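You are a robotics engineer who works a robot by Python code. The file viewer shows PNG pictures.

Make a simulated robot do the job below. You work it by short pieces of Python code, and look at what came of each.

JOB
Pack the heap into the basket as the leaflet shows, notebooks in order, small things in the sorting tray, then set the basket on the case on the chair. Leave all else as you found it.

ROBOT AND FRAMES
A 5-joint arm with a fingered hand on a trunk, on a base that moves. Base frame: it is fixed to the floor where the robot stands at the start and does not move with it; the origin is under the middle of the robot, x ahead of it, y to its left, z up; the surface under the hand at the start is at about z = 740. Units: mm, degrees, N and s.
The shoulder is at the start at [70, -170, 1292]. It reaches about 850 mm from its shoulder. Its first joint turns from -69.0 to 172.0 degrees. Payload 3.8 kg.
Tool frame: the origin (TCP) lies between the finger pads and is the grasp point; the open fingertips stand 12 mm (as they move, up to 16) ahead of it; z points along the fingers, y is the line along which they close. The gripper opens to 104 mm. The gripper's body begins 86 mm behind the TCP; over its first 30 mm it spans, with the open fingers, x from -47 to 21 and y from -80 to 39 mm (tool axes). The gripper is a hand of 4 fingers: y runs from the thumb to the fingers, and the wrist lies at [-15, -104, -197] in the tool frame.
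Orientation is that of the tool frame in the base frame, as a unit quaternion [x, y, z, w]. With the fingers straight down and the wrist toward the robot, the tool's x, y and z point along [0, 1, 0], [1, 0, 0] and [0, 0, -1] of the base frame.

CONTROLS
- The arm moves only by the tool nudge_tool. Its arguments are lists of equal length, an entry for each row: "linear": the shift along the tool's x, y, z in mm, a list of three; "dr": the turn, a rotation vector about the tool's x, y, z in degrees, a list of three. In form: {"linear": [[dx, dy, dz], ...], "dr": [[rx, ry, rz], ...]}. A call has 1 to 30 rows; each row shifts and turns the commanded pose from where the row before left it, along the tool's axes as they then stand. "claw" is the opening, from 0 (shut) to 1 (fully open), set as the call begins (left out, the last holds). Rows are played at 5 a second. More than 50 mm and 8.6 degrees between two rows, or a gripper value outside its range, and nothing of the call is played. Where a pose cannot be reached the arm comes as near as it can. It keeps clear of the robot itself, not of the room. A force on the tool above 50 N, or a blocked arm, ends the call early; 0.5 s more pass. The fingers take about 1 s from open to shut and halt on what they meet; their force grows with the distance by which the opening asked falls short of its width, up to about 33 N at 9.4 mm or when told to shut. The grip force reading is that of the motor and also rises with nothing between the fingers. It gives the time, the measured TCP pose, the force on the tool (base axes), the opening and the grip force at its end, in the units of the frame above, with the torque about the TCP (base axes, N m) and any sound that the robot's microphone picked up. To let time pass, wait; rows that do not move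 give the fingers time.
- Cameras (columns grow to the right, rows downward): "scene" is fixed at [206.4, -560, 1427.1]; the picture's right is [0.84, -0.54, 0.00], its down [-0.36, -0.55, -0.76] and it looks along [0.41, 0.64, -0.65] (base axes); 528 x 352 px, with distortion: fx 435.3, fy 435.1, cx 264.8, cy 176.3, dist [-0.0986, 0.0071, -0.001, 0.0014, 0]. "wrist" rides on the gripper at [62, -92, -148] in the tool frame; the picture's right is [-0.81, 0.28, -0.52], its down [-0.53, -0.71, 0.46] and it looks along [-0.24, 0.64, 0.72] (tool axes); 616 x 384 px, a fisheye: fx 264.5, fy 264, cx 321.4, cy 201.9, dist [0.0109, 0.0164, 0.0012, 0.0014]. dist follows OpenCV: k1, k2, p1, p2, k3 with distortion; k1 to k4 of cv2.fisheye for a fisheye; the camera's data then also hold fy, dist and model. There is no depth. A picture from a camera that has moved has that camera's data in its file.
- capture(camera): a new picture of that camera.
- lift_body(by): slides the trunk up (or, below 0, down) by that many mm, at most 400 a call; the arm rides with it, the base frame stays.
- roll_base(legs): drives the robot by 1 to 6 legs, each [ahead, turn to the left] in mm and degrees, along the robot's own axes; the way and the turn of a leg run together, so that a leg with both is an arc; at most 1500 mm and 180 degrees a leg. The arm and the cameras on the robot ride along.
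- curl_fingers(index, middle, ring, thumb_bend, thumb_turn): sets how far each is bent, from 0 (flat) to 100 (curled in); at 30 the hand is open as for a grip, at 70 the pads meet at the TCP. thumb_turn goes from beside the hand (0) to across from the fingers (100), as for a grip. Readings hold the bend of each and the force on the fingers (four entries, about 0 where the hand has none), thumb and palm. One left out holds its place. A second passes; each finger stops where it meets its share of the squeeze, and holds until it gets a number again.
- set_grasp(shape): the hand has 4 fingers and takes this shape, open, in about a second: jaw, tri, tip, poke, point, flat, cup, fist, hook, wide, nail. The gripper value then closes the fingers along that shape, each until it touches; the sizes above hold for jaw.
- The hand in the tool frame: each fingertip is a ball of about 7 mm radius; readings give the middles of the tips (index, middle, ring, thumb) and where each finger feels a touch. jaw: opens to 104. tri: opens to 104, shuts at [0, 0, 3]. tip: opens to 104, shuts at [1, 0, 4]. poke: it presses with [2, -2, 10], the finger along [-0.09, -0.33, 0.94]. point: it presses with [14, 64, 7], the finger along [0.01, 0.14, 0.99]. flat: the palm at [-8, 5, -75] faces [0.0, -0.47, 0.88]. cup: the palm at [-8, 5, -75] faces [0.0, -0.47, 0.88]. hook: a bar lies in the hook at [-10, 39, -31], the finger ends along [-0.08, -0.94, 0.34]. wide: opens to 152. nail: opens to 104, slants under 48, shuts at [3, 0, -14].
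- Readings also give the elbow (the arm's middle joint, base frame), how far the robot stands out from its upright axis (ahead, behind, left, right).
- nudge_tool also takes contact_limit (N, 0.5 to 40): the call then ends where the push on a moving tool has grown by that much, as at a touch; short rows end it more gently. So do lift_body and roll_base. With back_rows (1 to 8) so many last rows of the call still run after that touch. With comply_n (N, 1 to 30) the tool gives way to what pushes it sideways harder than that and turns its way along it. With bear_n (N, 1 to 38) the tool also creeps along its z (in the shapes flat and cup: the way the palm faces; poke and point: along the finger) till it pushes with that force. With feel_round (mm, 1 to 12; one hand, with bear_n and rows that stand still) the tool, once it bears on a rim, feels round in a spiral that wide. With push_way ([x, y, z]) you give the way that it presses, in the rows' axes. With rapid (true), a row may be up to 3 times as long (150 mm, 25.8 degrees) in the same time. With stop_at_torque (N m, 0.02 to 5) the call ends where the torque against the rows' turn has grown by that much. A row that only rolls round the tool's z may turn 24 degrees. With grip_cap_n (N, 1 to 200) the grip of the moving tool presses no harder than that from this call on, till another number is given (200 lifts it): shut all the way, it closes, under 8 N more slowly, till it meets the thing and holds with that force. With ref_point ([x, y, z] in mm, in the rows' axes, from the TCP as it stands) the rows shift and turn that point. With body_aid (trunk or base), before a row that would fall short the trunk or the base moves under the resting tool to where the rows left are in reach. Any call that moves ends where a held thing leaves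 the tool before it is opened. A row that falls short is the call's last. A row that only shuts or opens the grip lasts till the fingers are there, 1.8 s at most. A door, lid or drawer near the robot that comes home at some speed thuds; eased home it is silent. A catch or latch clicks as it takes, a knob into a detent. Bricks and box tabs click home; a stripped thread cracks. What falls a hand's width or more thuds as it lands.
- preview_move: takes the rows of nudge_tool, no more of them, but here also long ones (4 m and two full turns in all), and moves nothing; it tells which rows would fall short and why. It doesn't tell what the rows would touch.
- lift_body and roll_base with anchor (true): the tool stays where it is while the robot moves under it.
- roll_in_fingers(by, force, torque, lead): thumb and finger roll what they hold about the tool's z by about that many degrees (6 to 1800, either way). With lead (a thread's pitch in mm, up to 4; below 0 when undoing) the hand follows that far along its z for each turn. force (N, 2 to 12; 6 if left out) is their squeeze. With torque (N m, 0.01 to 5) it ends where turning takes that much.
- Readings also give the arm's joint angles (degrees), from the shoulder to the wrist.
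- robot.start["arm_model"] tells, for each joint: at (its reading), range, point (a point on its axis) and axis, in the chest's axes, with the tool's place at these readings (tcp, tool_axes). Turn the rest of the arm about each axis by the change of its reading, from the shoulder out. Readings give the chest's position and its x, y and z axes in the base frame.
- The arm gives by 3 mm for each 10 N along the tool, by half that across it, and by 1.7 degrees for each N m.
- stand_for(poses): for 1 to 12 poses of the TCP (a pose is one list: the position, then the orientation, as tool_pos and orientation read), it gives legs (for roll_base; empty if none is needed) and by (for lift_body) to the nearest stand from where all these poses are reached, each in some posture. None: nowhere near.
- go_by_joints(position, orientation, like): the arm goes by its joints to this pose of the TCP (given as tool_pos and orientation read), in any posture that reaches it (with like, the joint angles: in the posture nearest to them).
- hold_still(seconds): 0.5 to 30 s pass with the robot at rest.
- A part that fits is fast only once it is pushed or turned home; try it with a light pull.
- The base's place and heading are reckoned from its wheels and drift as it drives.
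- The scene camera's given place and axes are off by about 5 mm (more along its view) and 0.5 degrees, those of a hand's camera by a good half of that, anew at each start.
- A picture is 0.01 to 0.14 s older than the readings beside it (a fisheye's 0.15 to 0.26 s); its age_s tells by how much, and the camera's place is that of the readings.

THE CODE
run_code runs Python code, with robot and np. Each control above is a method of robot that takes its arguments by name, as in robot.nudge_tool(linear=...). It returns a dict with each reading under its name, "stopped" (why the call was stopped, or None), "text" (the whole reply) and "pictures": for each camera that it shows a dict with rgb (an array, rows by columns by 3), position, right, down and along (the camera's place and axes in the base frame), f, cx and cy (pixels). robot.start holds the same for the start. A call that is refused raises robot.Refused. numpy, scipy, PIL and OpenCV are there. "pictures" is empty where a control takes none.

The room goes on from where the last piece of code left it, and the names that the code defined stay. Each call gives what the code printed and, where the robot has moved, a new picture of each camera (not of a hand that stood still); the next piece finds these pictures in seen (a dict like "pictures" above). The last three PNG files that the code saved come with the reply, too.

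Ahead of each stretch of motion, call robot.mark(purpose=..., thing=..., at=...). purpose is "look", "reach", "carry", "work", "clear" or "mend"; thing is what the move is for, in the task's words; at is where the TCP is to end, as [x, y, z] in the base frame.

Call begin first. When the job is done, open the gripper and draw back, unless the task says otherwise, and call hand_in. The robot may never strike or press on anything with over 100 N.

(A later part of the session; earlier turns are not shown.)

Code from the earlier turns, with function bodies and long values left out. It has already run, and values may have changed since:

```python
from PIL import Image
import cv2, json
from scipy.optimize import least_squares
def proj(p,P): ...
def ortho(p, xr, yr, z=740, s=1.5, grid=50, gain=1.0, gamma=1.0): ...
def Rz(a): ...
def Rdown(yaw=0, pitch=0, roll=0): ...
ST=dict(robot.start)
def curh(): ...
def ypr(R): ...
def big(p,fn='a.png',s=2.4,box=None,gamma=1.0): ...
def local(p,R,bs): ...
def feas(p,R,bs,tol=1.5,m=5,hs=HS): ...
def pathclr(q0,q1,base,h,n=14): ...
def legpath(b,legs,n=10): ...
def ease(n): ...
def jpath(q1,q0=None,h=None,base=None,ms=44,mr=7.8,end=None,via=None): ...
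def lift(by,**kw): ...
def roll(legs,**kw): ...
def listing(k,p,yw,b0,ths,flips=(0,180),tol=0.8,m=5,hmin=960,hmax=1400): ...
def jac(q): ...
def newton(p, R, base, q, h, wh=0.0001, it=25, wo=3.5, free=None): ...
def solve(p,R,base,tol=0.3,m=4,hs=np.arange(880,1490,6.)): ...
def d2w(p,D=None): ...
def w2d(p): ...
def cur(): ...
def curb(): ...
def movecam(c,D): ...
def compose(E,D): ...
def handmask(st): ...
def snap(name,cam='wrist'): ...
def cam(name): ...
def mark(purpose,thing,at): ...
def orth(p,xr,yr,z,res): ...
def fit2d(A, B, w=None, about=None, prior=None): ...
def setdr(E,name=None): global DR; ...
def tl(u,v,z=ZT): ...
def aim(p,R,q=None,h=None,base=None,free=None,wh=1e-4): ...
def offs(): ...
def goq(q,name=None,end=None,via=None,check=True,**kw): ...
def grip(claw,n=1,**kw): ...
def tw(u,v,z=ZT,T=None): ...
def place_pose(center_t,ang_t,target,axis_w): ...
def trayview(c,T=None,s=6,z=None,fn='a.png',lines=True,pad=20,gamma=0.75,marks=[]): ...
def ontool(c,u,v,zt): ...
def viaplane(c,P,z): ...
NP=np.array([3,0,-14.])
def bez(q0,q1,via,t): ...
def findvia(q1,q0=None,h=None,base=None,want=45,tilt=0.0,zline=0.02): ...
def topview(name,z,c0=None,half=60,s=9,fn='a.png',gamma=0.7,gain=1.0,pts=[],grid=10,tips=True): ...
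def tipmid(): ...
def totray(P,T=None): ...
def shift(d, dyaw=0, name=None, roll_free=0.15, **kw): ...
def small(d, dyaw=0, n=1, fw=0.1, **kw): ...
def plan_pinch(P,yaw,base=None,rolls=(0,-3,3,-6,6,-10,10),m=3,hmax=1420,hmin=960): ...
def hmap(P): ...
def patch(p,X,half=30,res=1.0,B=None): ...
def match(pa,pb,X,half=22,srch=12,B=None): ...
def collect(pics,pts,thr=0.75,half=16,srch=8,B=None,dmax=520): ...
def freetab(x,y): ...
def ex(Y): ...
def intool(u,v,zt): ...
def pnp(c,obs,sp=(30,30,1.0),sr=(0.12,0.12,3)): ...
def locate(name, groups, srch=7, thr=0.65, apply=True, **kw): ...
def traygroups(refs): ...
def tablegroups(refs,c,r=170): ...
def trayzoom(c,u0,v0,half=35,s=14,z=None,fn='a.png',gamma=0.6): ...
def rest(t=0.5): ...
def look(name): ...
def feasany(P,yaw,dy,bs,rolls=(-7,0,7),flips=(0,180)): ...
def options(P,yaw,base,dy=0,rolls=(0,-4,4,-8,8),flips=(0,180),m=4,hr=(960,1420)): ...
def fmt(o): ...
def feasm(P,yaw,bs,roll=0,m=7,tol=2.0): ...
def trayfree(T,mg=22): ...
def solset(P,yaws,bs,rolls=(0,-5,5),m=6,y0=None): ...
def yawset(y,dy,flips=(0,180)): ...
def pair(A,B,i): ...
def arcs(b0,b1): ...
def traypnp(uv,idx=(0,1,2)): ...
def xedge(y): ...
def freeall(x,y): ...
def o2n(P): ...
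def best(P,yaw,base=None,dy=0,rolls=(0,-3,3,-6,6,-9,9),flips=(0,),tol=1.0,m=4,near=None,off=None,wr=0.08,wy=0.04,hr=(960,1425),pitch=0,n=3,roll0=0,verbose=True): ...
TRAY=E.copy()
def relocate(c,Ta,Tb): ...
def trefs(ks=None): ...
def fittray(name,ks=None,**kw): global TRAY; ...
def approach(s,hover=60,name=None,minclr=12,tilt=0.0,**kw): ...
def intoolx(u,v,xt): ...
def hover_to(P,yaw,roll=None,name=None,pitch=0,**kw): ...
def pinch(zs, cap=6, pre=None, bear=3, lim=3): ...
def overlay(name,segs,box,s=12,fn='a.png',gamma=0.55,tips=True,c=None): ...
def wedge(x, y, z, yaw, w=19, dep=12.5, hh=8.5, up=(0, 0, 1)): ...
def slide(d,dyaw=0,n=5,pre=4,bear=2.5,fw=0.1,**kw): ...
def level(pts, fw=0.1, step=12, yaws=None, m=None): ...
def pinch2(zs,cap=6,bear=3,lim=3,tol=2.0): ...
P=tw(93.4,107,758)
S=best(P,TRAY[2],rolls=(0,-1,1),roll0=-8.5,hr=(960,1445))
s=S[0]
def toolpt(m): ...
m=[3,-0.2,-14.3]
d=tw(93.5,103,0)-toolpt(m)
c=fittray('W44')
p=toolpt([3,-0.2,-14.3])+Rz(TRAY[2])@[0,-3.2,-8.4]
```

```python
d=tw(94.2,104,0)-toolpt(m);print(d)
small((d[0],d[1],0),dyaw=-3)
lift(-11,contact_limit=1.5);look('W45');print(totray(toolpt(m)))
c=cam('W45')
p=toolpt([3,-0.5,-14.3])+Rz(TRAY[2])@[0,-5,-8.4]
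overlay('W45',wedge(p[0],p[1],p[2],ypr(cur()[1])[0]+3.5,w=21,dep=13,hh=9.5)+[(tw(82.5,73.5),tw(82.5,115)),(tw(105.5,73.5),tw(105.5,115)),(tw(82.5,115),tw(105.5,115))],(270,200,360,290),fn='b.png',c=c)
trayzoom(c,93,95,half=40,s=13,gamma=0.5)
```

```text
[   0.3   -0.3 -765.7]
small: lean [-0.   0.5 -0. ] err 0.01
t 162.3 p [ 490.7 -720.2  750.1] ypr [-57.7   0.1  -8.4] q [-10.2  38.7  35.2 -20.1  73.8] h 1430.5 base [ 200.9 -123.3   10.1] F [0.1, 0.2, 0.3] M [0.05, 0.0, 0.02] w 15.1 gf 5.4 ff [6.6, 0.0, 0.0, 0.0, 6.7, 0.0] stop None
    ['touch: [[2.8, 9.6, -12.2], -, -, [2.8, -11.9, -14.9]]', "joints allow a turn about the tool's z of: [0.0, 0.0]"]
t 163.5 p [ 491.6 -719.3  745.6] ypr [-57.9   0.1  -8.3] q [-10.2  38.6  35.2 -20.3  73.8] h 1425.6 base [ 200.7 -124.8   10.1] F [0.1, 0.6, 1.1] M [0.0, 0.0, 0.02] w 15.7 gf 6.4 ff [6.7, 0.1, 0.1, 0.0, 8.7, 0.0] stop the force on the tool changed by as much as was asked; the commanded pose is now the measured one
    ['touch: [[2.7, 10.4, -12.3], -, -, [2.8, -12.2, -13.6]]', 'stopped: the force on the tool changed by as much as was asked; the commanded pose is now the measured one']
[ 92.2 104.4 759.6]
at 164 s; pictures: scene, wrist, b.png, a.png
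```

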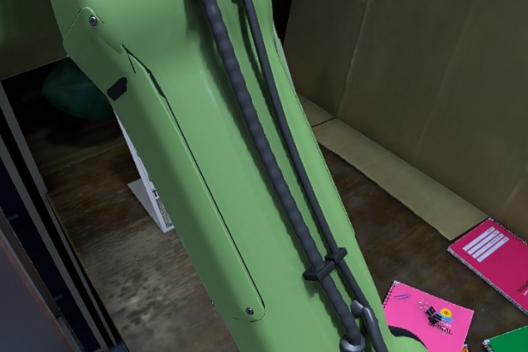

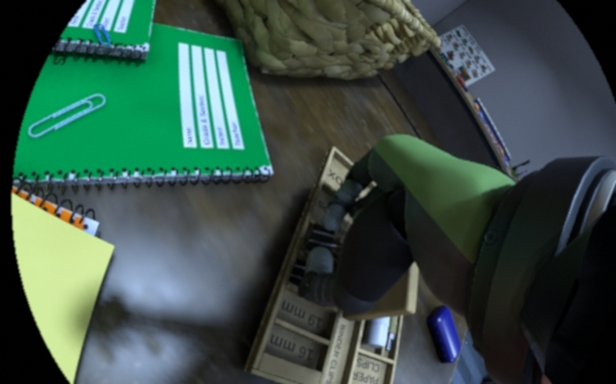

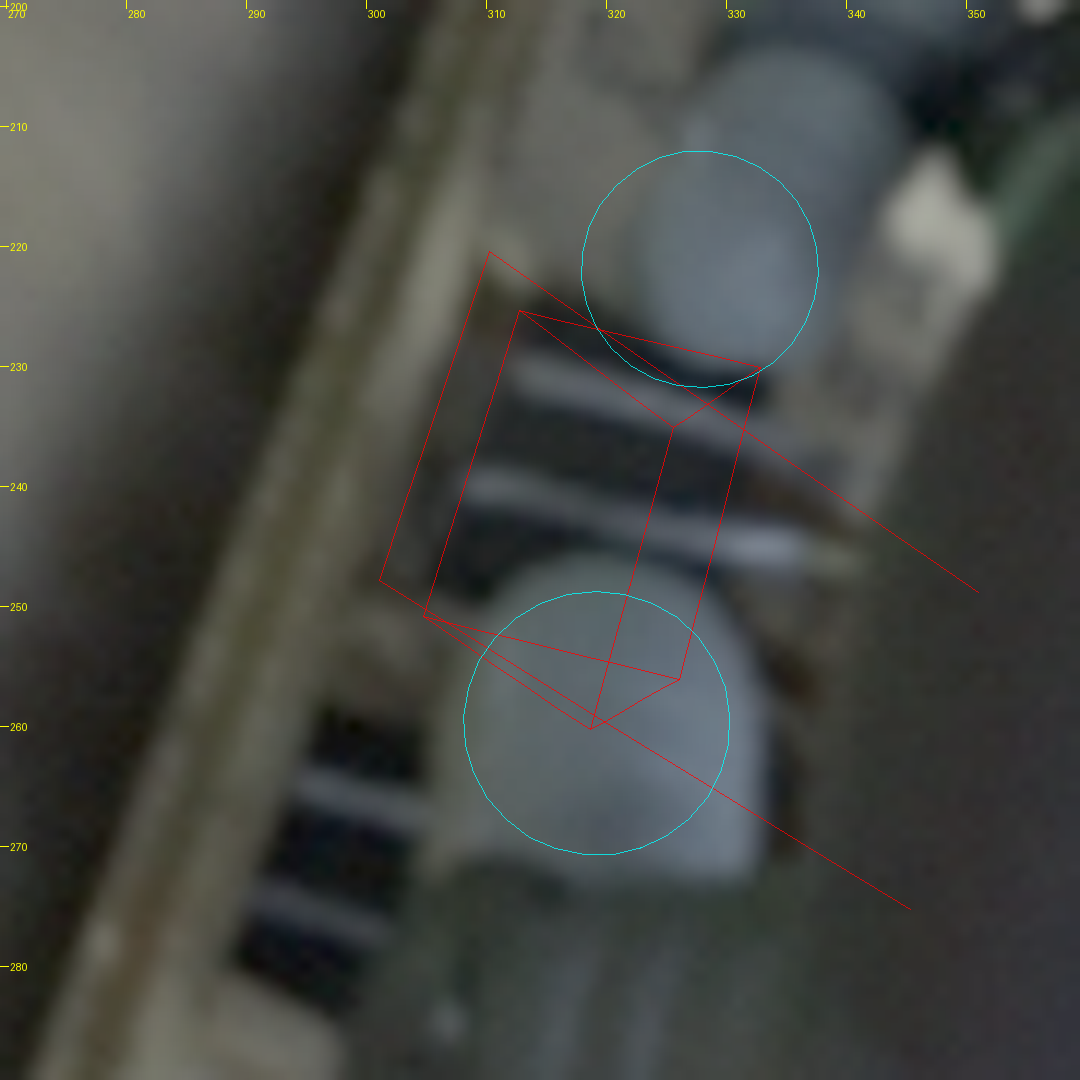

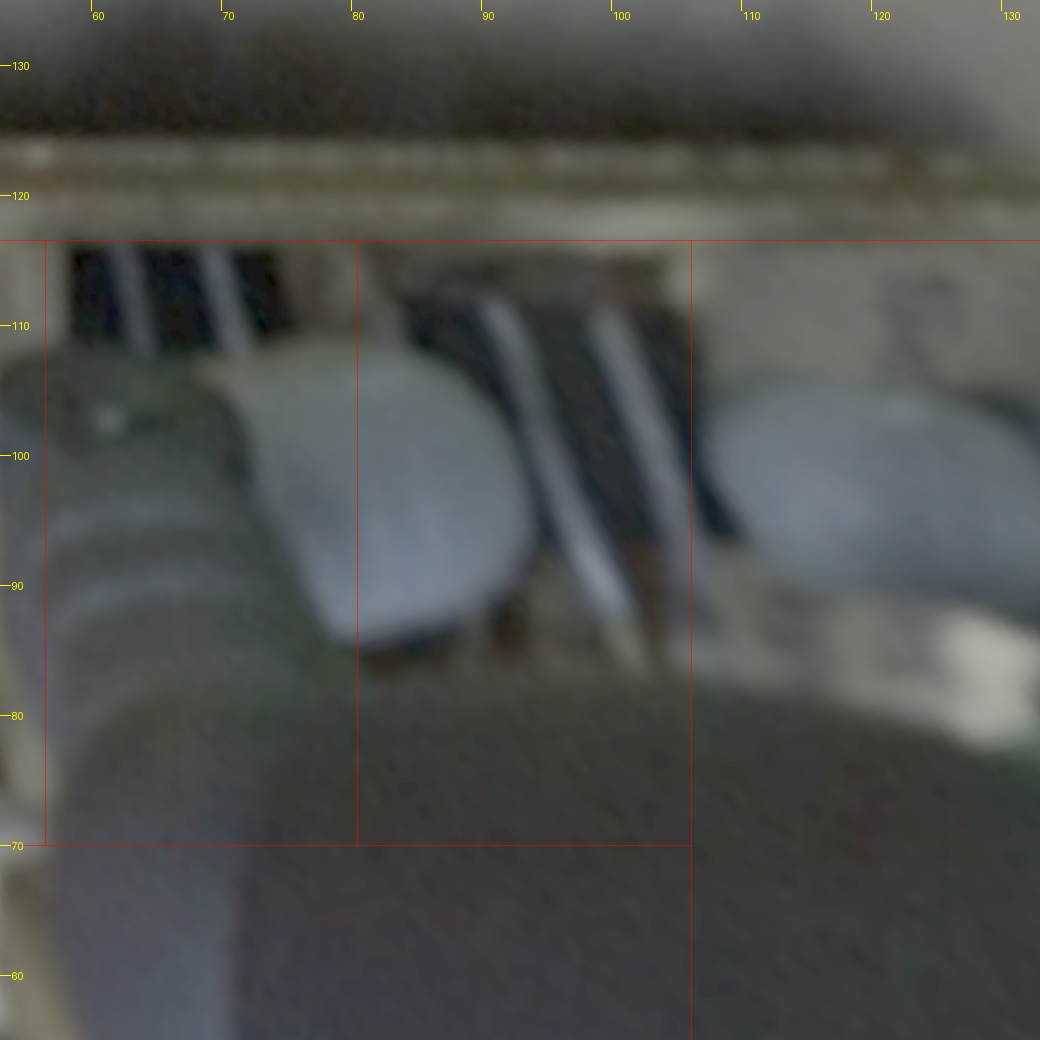

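```python
mark('clear','21 mm binder clip',cur()[0]+[0,0,55])
grip(0.22,n=3)
snap('W46a')
lift(58);look('W46')
c=fittray('W46');trayview(c,s=6,lines=False)
trayzoom(cam('W46a'),93,95,half=40,s=13,gamma=0.5,fn='b.png')
```

```text
t 165.6 p [ 491.4 -719.1  745.7] ypr [-57.9   0.1  -8.3] q [-10.   38.6  35.  -20.2  73.7] h 1425.4 base [ 200.9 -124.4   10.1] F [-0.2, -0.4, 0.4] M [-0.04, 0.0, 0.0] w 23.8 gf 0.2 ff [0.0, 0.1, 0.0, 0.0, 0.8, 0.0] stop None
    ['mean force: [0.12, -0.12, 0.51]', 'touch: [-, -, -, [-0.3, -21.0, -7.7]]', "joints allow a turn about the tool's z of: [0.0, 0.0]"]
t 167.1 p [ 492.6 -719.2  804.9] ypr [-57.9   0.1  -8.3] q [-10.1  38.6  35.2 -20.3  73.8] h 1482.2 base [ 200.7 -123.1   10.1] F [-0.3, 1.0, -0.4] M [-0.04, -0.02, 0.01] w 22.4 gf 0.0 ff [0.0, 0.0, 0.0, 0.1, 0.1, 0.0] stop None
located: n 14 inliers 11 med 0.46 fix [-1.46, -1.52, -0.15, 0.0, -0.01, 0.16]
tray [ 358.4 -699.2  -55. ] dz 0.2
at 168 s; pictures: scene, wrist, a.png, b.png
```

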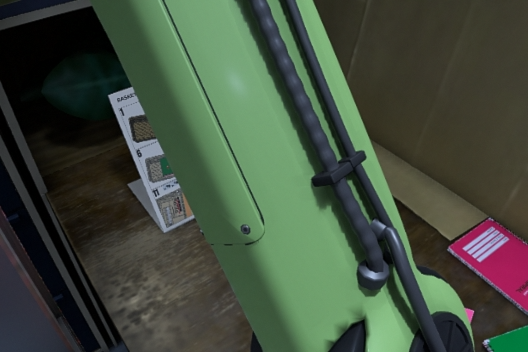

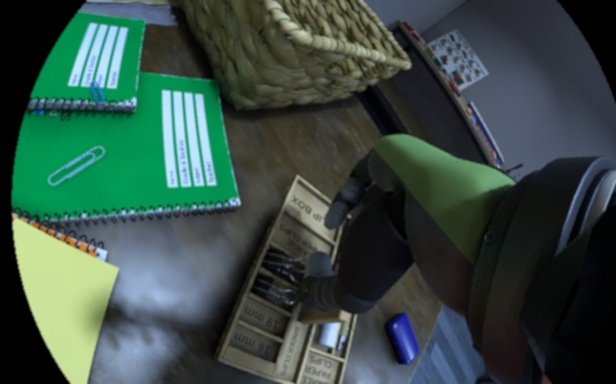

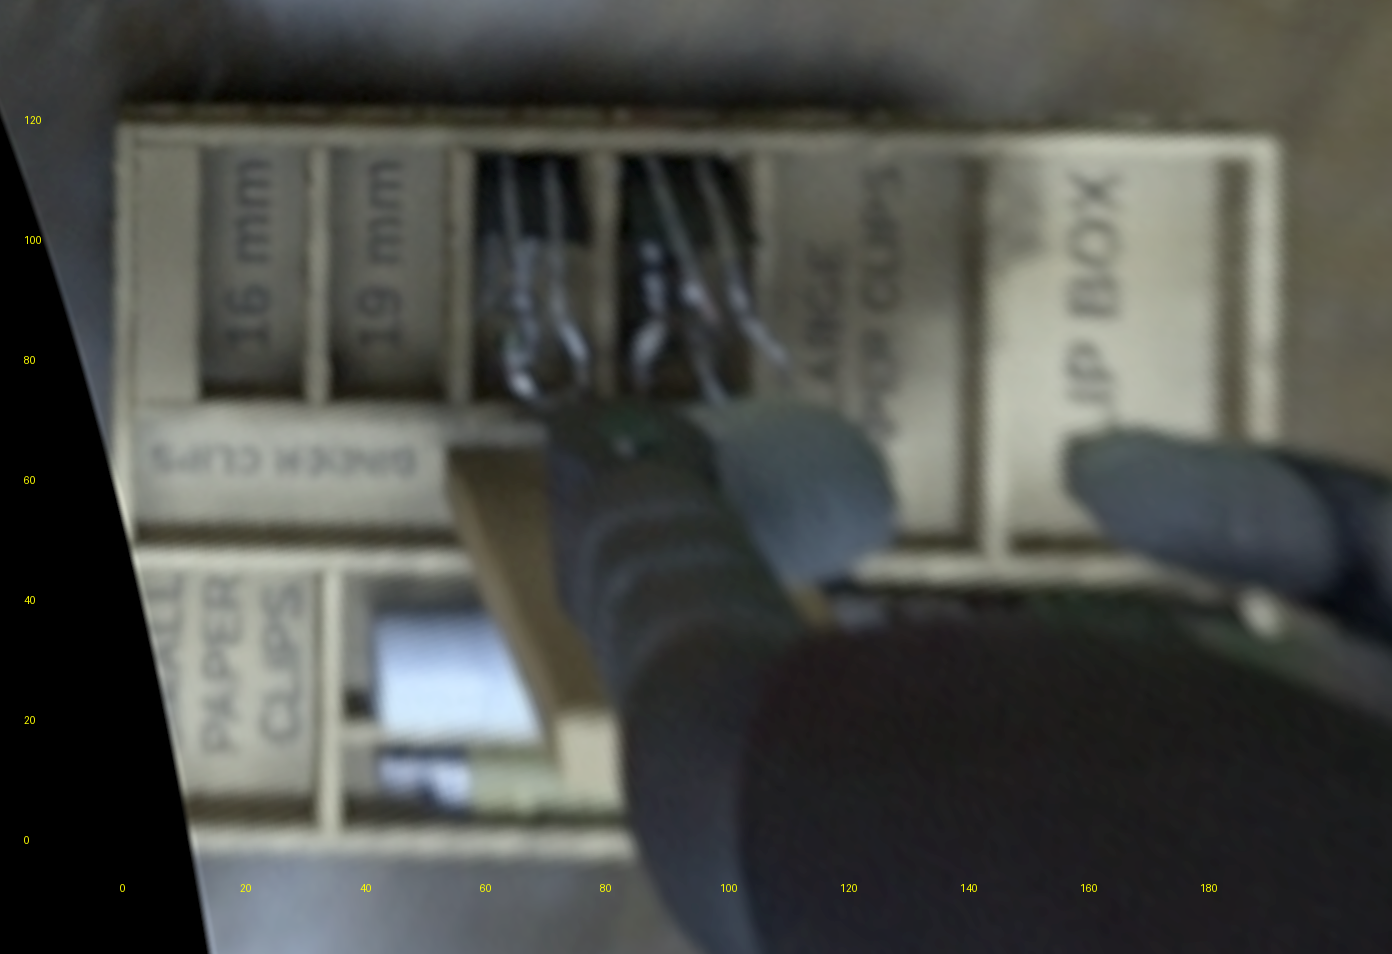

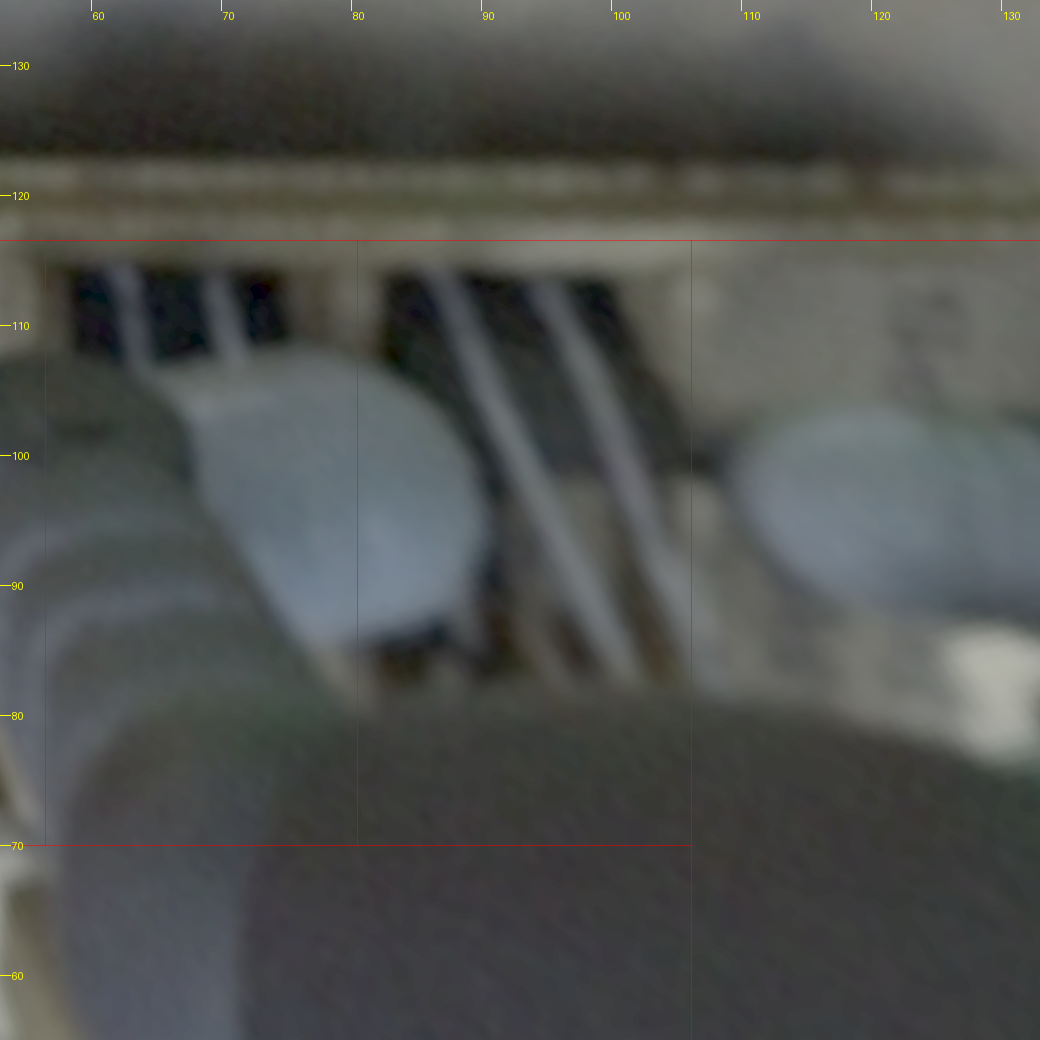

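```python
ims=[]
for n in ('W43','W44','W45','W46'):
    ims.append(big(cam(n),'x.png',s=7,box=(375,295,475,384),gamma=0.6))
W=Image.new('RGB',(1400,1246))
for i,im in enumerate(ims): W.paste(im,((i%2)*700,(i//2)*623))
W.save('a.png')
ortho(cam('W46'),(270,420),(-900,-750),z=750,s=7,grid=10,gamma=0.6).save('b.png')
```

```text
at 168 s; pictures: x.png, a.png, b.png
```

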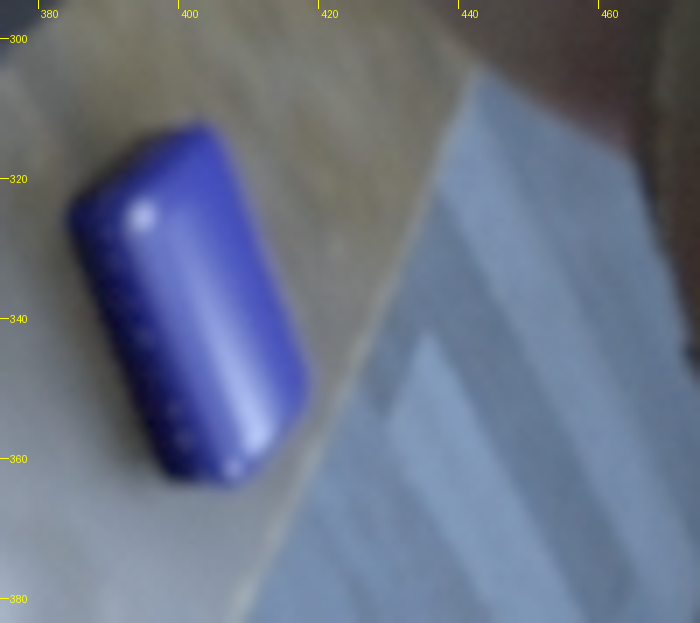

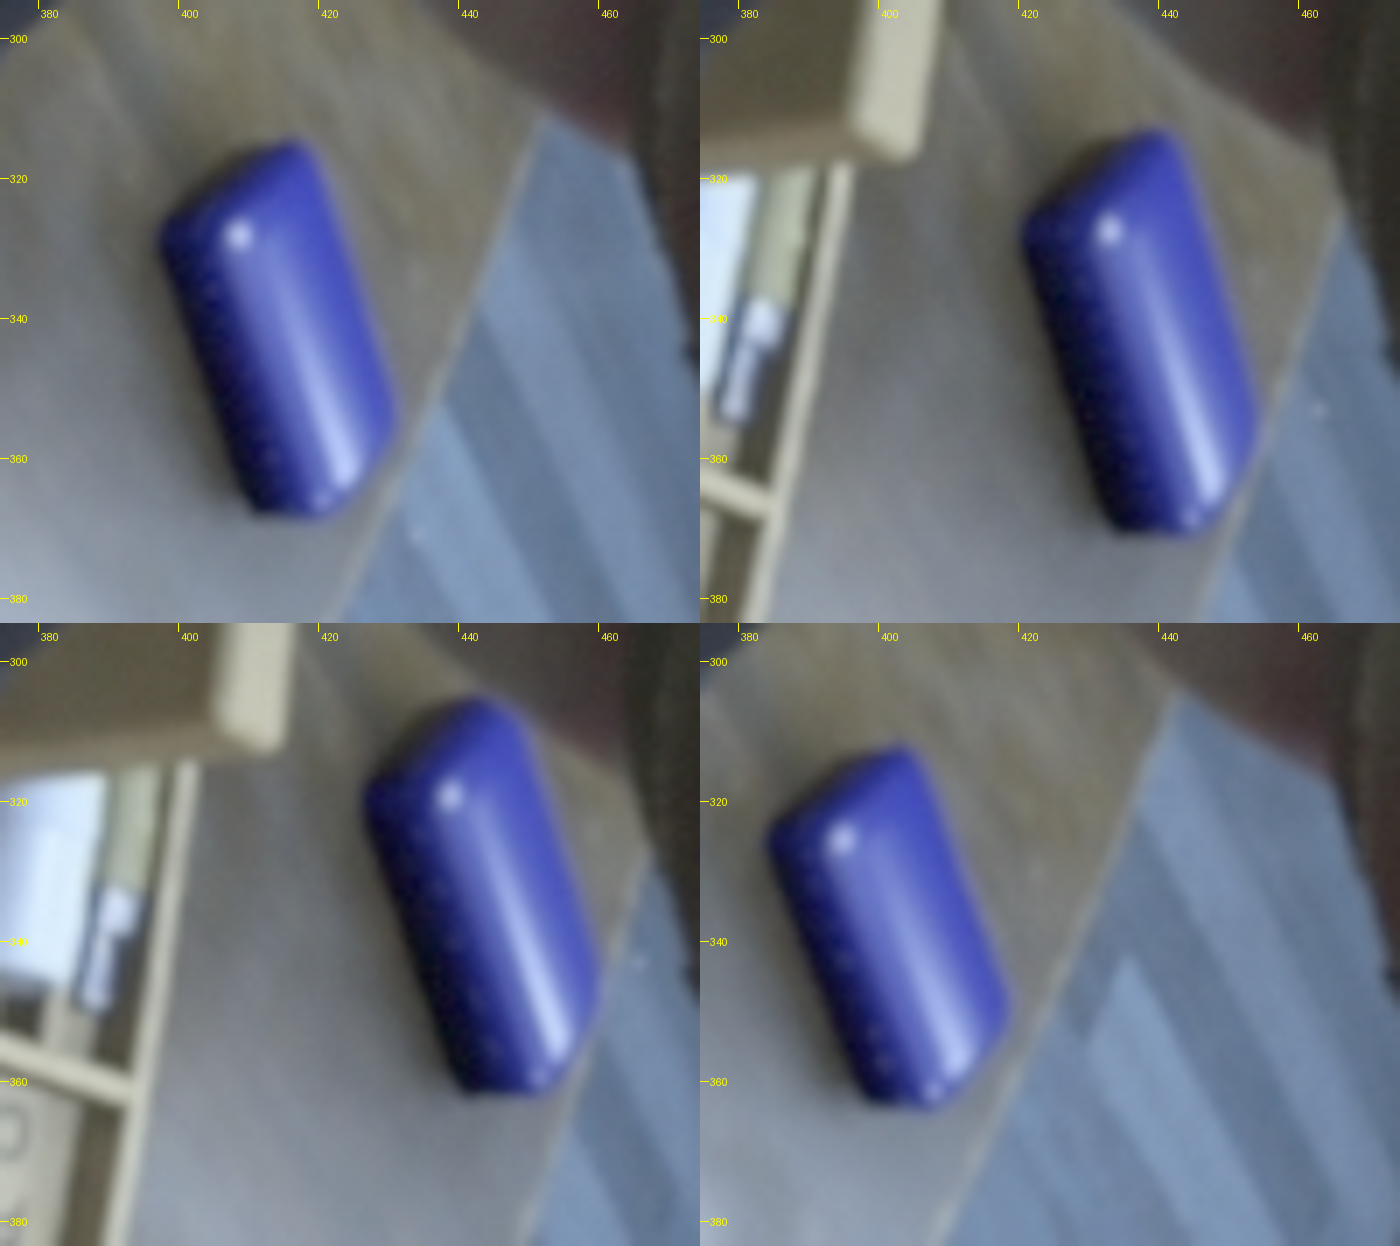

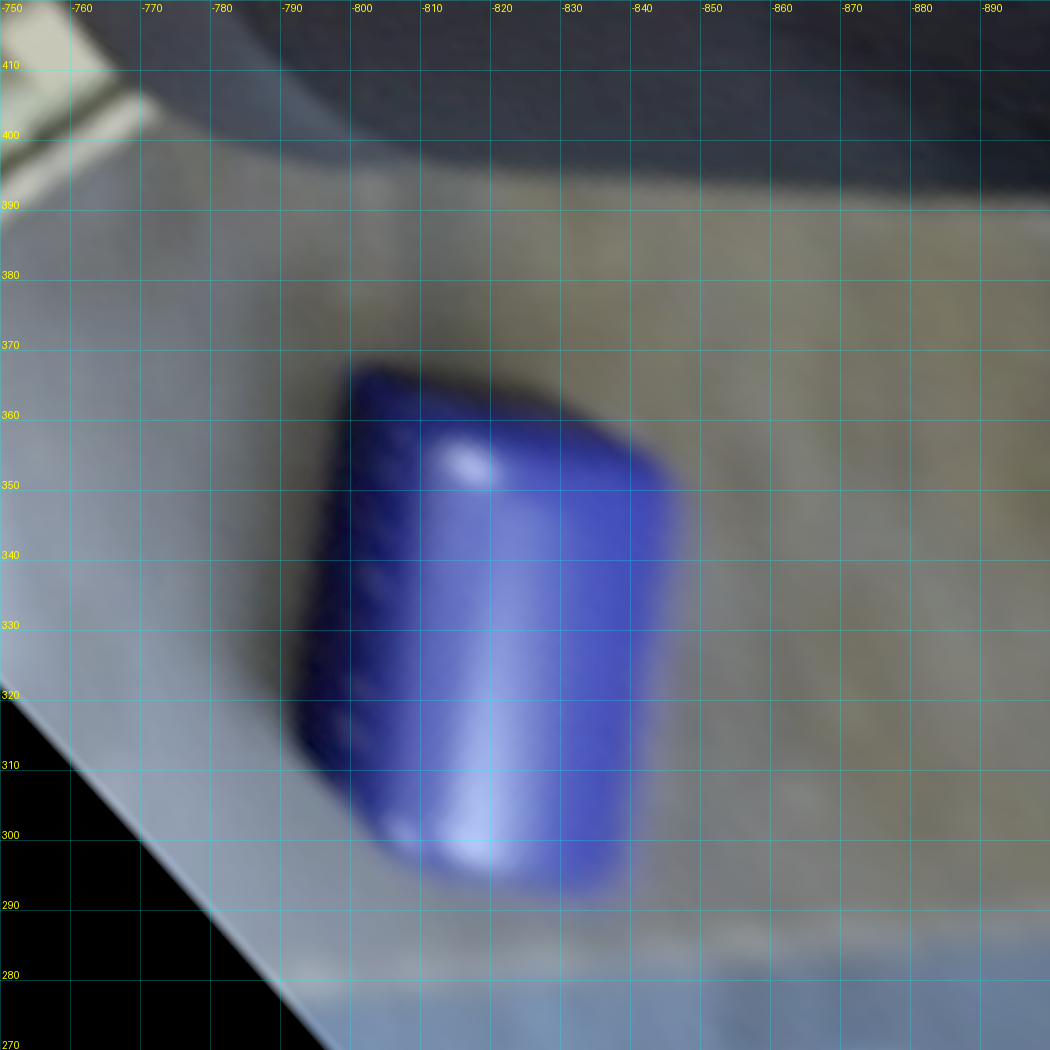

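```python
from scipy.spatial import ConvexHull
def blobpts(n,box):
    a=cam(n)['rgb'].astype(float);x0,y0,x1,y1=box;a=cv2.resize(a[y0:y1,x0:x1],None,fx=4,fy=4,interpolation=cv2.INTER_CUBIC)
    g=a[...,1];mk=((a[...,2]-g>35)|(g<28))&(g<200)
    k,lab,stt,cen=cv2.connectedComponentsWithStats(mk.astype(np.uint8));bl=[(((a[...,2]-g>50)&(lab==i)).sum(),i) for i in range(1,k)];i=max(bl)[1]
    yy_,xx_=np.nonzero(lab==i);return np.stack([(xx_+.5)/4-.5+x0,(yy_+.5)/4-.5+y0],1)
BL={n:blobpts(n,b) for n,b in (('W43',(390,308,438,374)),('W44',(415,308,460,376)),('W45',(422,302,464,368)),('W46',(378,306,424,370)))}
DIRS=np.stack([np.cos(np.linspace(0,2*np.pi,32,endpoint=False)),np.sin(np.linspace(0,2*np.pi,32,endpoint=False))],1)
sp_=np.array([[np.cos(a)*np.cos(e),np.sin(a)*np.cos(e),np.sin(e)] for a in np.linspace(0,6.28,17)[:-1] for e in np.linspace(-1.57,1.57,9)])
def rbox(x,r):
    C=np.array([[a*(x[3]/2-r),b*(x[4]/2-r),z] for a in(-1,1) for b in(-1,1) for z in(r,x[5]-r)]);P=(C[:,None]+sp_*r).reshape(-1,3);return P@Rz(x[2]).T+[x[0],x[1],740.8]
def f(x):
    P=rbox(x,x[6]);return np.concatenate([(proj(cam(n),P)@DIRS.T).max(0)-(BL[n]@DIRS.T).max(0) for n in BL])
r=least_squares(f,[335,-815,-8,57,32,20,4],loss='soft_l1');print(r.x,np.abs(r.fun).mean());BOX=r.x
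print(best((BOX[0],BOX[1],750),BOX[2]-90,flips=(0,180),dy=5))
best(tw(168,81,750),TRAY[2],flips=(0,180))
```

```text
[ 332.5 -816.8   -9.2   61.2   30.7   20.8    4.9] 0.5318486535770415
[]
   2.9 yaw -54(+0) roll 6 h 1224 m 6 q [-60, 78, 67, -9, 136] err 0.0
at 168 s; pictures: none, as the robot has not moved
```

```python
def scan(P,yaw,base=None,rolls=range(-30,31,5),pitches=(0,),off=NP,m=4,hr=(960,1440),tol=1.5):
    base=curb() if base is None else base;hs=np.arange(hr[0],hr[1],4.);out={}
    for pi in pitches:
        for ro in rolls:
            R=Rdown(yaw,pi,ro);p=np.array(P,float)-R@np.array(off,float);ok,q,ms=feas(p,R,[base],tol=tol,m=m,hs=hs)
            if ok.any():
                j=np.nonzero(ok[:,0].any(0))[0];out[(pi,ro)]=(int(hs[j].min()),int(hs[j].max()))
    return out
for yw in (-99,81): print(yw,scan((BOX[0],BOX[1],752),yw,pitches=(-10,-5,0,5,10),off=(0,0,0)))
for yw in (-55,125): print(yw,scan(tw(168,81,754),yw,pitches=(-10,-5,0,5,10),off=(0,0,0)))
print('LARGE');
for yw in (-55,-35,-75): print(yw,scan(tw(126,82,754),yw,rolls=range(-15,16,3)))
print('SMALL');
for yw in (-55,-35,-75,35,-145): print(yw,scan(tw(18,22,754),yw,rolls=range(-15,16,3)))
```

```text
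-99 {(-10, 20): (1300, 1312), (-10, 25): (1332, 1356), (-10, 30): (1360, 1360), (-5, 20): (1320, 1372), (0, 15): (1300, 1392), (5, 5): (1396, 1400), (5, 10): (1324, 1388), (10, -5): (1388, 1400), (10, 0): (1372, 1392), (10, 5): (1332, 1364), (10, 10): (1288, 1300)}
81 {}
-55 {(-10, 20): (1220, 1224), (-10, 25): (1220, 1224), (-10, 30): (1220, 1220), (-5, 15): (1236, 1240), (-5, 20): (1240, 1244), (-5, 25): (1240, 1244), (-5, 30): (1240, 1244), (0, -30): (1336, 1352), (0, -25): (1364, 1376), (0, 5): (1240, 1240), (0, 10): (1248, 1252), (0, 15): (1256, 1264), (0, 20): (1264, 1272), (0, 25): (1264, 1276), (0, 30): (1264, 1272), (5, -30): (1300, 1316), (5, -25): (1320, 1340), (5, -20): (1344, 1364), (5, -15): (1364, 1388), (5, -10): (1388, 1388), (5, 0): (1240, 1248), (5, 5): (1256, 1276), (5, 10): (1276, 1300), (5, 15): (1292, 1312), (5, 20): (1296, 1312), (5, 25): (1296, 1308), (5, 30): (1292, 1296), (10, -30): (1260, 1276), (10, -25): (1276, 1292), (10, -20): (1284, 1308), (10, -15): (1288, 1316), (10, -10): (1280, 1324), (10, -5): (1236, 1324), (10, 5): (1368, 1376), (10, 10): (1356, 1364), (10, 15): (1348, 1352), (10, 20): (1336, 1336)}
125 {}
LARGE
-55 {(0, -15): (1404, 1404), (0, 3): (1252, 1260), (0, 6): (1260, 1276), (0, 9): (1272, 1288), (0, 12): (1280, 1300), (0, 15): (1288, 1308)}
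-35 {(0, -15): (1248, 1260), (0, -12): (1252, 1268), (0, -9): (1260, 1272), (0, -6): (1264, 1276), (0, -3): (1268, 1280), (0, 0): (1268, 1280), (0, 3): (1272, 1280), (0, 6): (1272, 1280), (0, 9): (1268, 1276), (0, 12): (1268, 1276), (0, 15): (1264, 1272)}
-75 {(0, -15): (1396, 1396), (0, 12): (1248, 1248), (0, 15): (1252, 1280)}
SMALL
-55 {}
-35 {(0, -3): (1432, 1436), (0, 0): (1416, 1432), (0, 3): (1404, 1420), (0, 6): (1392, 1408), (0, 9): (1384, 1396), (0, 12): (1376, 1388), (0, 15): (1368, 1376)}
-75 {(0, -15): (1392, 1420), (0, -12): (1388, 1420), (0, -9): (1380, 1416), (0, -6): (1364, 1404), (0, -3): (1332, 1392), (0, 0): (1300, 1360)}
35 {(0, -15): (1296, 1304), (0, -12): (1288, 1292), (0, -9): (1276, 1280), (0, -6): (1264, 1268), (0, -3): (1256, 1256)}
-145 {}
at 168 s; pictures: none, as the robot has not moved
```

```python
print(ST['fingertips'],ST['bend'])
PB=np.array([BOX[0],BOX[1],755.0])
S=best(PB,BOX[2]-90,rolls=(0,-1,1,-2,2),roll0=15,dy=3,n=4,tol=1.5)
S2=best(tw(168,81,758.5),TRAY[2],rolls=(0,-1,1,-2,2),roll0=15,dy=3,n=4,tol=1.5,near=(S[0]['q'],S[0]['h']))
print(findvia(S[0]['q']))
```

```text
[[2.8, 19.1, -12.7], [-8.8, -4.3, -46.9], [-24.1, -7.2, -55.1], [2.6, -19.3, -15.3]] [71.0, 93.0, 95.0, 50.0, 100.0]
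   1.3 yaw -97(+2) roll 15 h 1368 m 31 q [-33, 45, 33, -8, 135] err 0.0
   3.1 yaw -98(+1) roll 13 h 1300 m 8 q [-57, 57, 62, -22, 157] err 1.0
   1.0 yaw -54(+0) roll 14 h 1248 m 16 q [-49, 69, 59, 1, 128] err 0.0
via [-0.5  1.3  0.7  0.2  0. ] clear [24, 27, 30, 20, 23, 27, 45, 48, 52, 56, 59, 63, 67, 71, 75] tilt 13.4
(array([-21.8,  42.9,  35. , -13.8, 104.4]), 20)
at 168 s; pictures: none, as the robot has not moved
```

```python
S=best(PB,BOX[2]-90,rolls=(0,-1,1),roll0=15.5,dy=0,n=4,tol=1.5);s=S[0]
mark('reach','clip box',s['p'])
via,c=findvia(s['q'])
goq(s['q'],via=via,claw=0.43,grip_cap_n=10)
snap('W47a')
lift(s['h']+35-curh());look('W47');print(tipmid())
def boxsegs(x,z0=740.8):
    C=lambda a,b,z:Rz(x[2])@[a*x[3]/2,b*x[4]/2,z]+[x[0],x[1],z0];cs=[(-1,-1),(1,-1),(1,1),(-1,1)]
    return [(C(*cs[i],z),C(*cs[(i+1)%4],z)) for i in range(4) for z in (0,x[5])]+[(C(*cs[i],0),C(*cs[i],x[5])) for i in range(4)]
overlay('W47',boxsegs(BOX),(230,180,380,310),s=8,gamma=0.7)
big(cam('W47a'),'b.png',s=2.2,gamma=0.7)
```

```text
1.3 yaw -99(+0) roll 15 h 1368 m 32 q [-33, 45, 34, -9, 137] err 0.1
via [-0.5  1.2  0.7  0.2 -0. ] clear [24, 27, 30, 20, 23, 27, 45, 48, 52, 55, 59, 63, 67, 71, 74] tilt 13.9
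t 169.6 p [ 333.6 -817.7  854.9] ypr [-99.1   0.   15.6] q [-32.2  44.6  33.   -8.5 136.4] h 1484.4 base [ 199.6 -122.7   10.1] F [-0.3, 0.5, -0.8] M [0.01, -0.02, -0.04] w 44.8 gf 0.1 ff [0.1, 0.1, 0.0, 0.0, 0.0, 0.0] stop None
    ["joints allow a turn about the tool's z of: [0.0, 0.0]"]
t 171.2 p [ 332.4 -817.1  772.9] ypr [-99.    0.1  15.4] q [-32.   44.5  32.7  -8.5 136.1] h 1403.2 base [ 200.5 -122.6   10.1] F [-0.7, 0.2, 0.9] M [0.0, -0.05, -0.01] w 44.8 gf 0.0 ff [0.0, 0.0, 0.0, 0.1, 0.0, 0.0] stop None
[ 330.  -815.7  786.6]
at 172 s; pictures: scene, wrist, a.png, b.png
```

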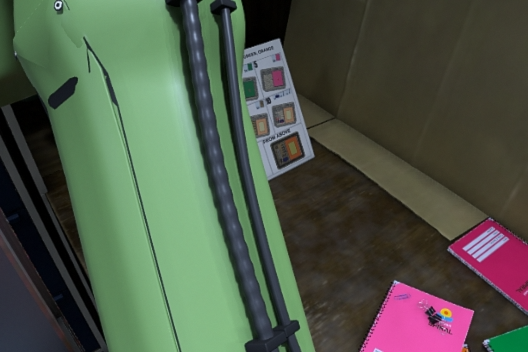

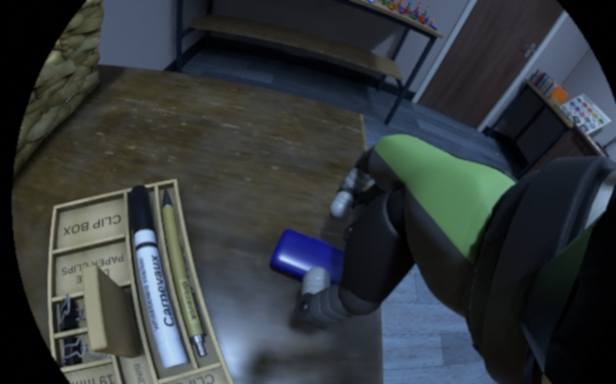

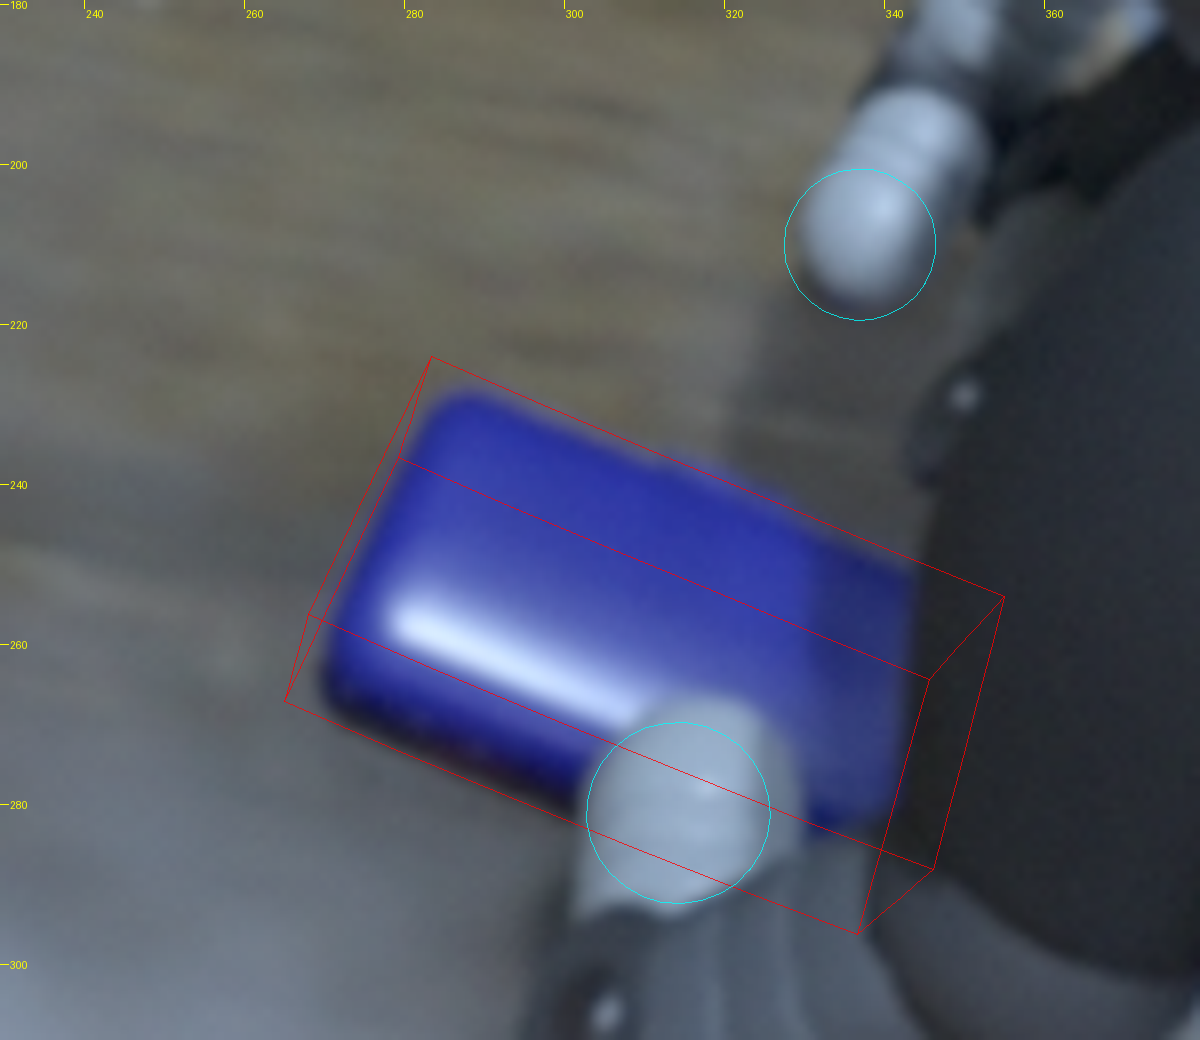

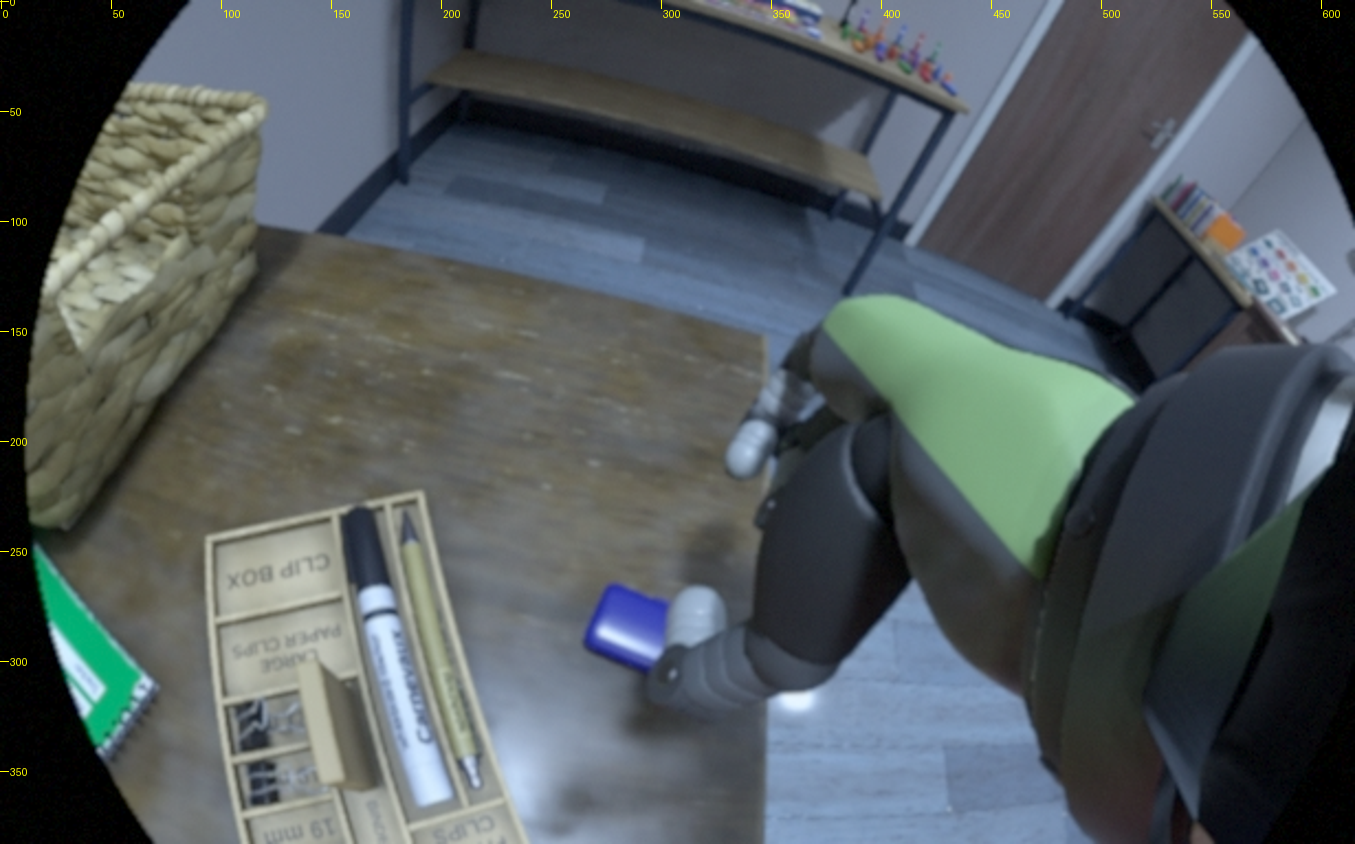

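```python
big(cam('W47'),'a.png',s=13,box=(45,280,145,384),gamma=0.6)
big(cam('W47a'),'b.png',s=13,box=(95,295,180,384),gamma=0.6)
lift(754.0-tipmid()[2]);print(tipmid())
grip(0,n=5,grip_cap_n=10);snap('W48')
overlay('W48',boxsegs(BOX),(250,170,400,300),s=8,gamma=0.7,fn='c.png')
```

```text
t 172.8 p [ 331.7 -818.1  742.2] ypr [-99.    0.2  15.4] q [-32.3  44.6  33.1  -8.6 136.3] h 1370.1 base [ 200.1 -123.3   10.1] F [0.3, -0.6, -1.1] M [-0.02, -0.02, 0.04] w 44.8 gf 0.0 ff [0.1, 0.0, 0.0, 0.0, 0.1, 0.0] stop None
[ 329.2 -816.6  756.1]
t 174.7 p [ 331.7 -818.   742.7] ypr [-99.1   0.2  15.4] q [-32.3  44.7  33.2  -8.7 136.4] h 1370.1 base [ 200.1 -122.8   10.1] F [-0.6, 0.3, 3.8] M [-0.07, -0.01, -0.01] w 32.2 gf 9.9 ff [10.0, 0.0, 0.0, 0.1, 9.7, 0.0] stop None
    ['mean force: [-0.03, 0.3, 1.39]', 'touch: [[-0.4, 18.3, -9.8], -, -, [-0.3, -19.6, -9.7]]', "joints allow a turn about the tool's z of: [0.0, 0.0]"]
at 175 s; pictures: scene, wrist, a.png, b.png, c.png
```

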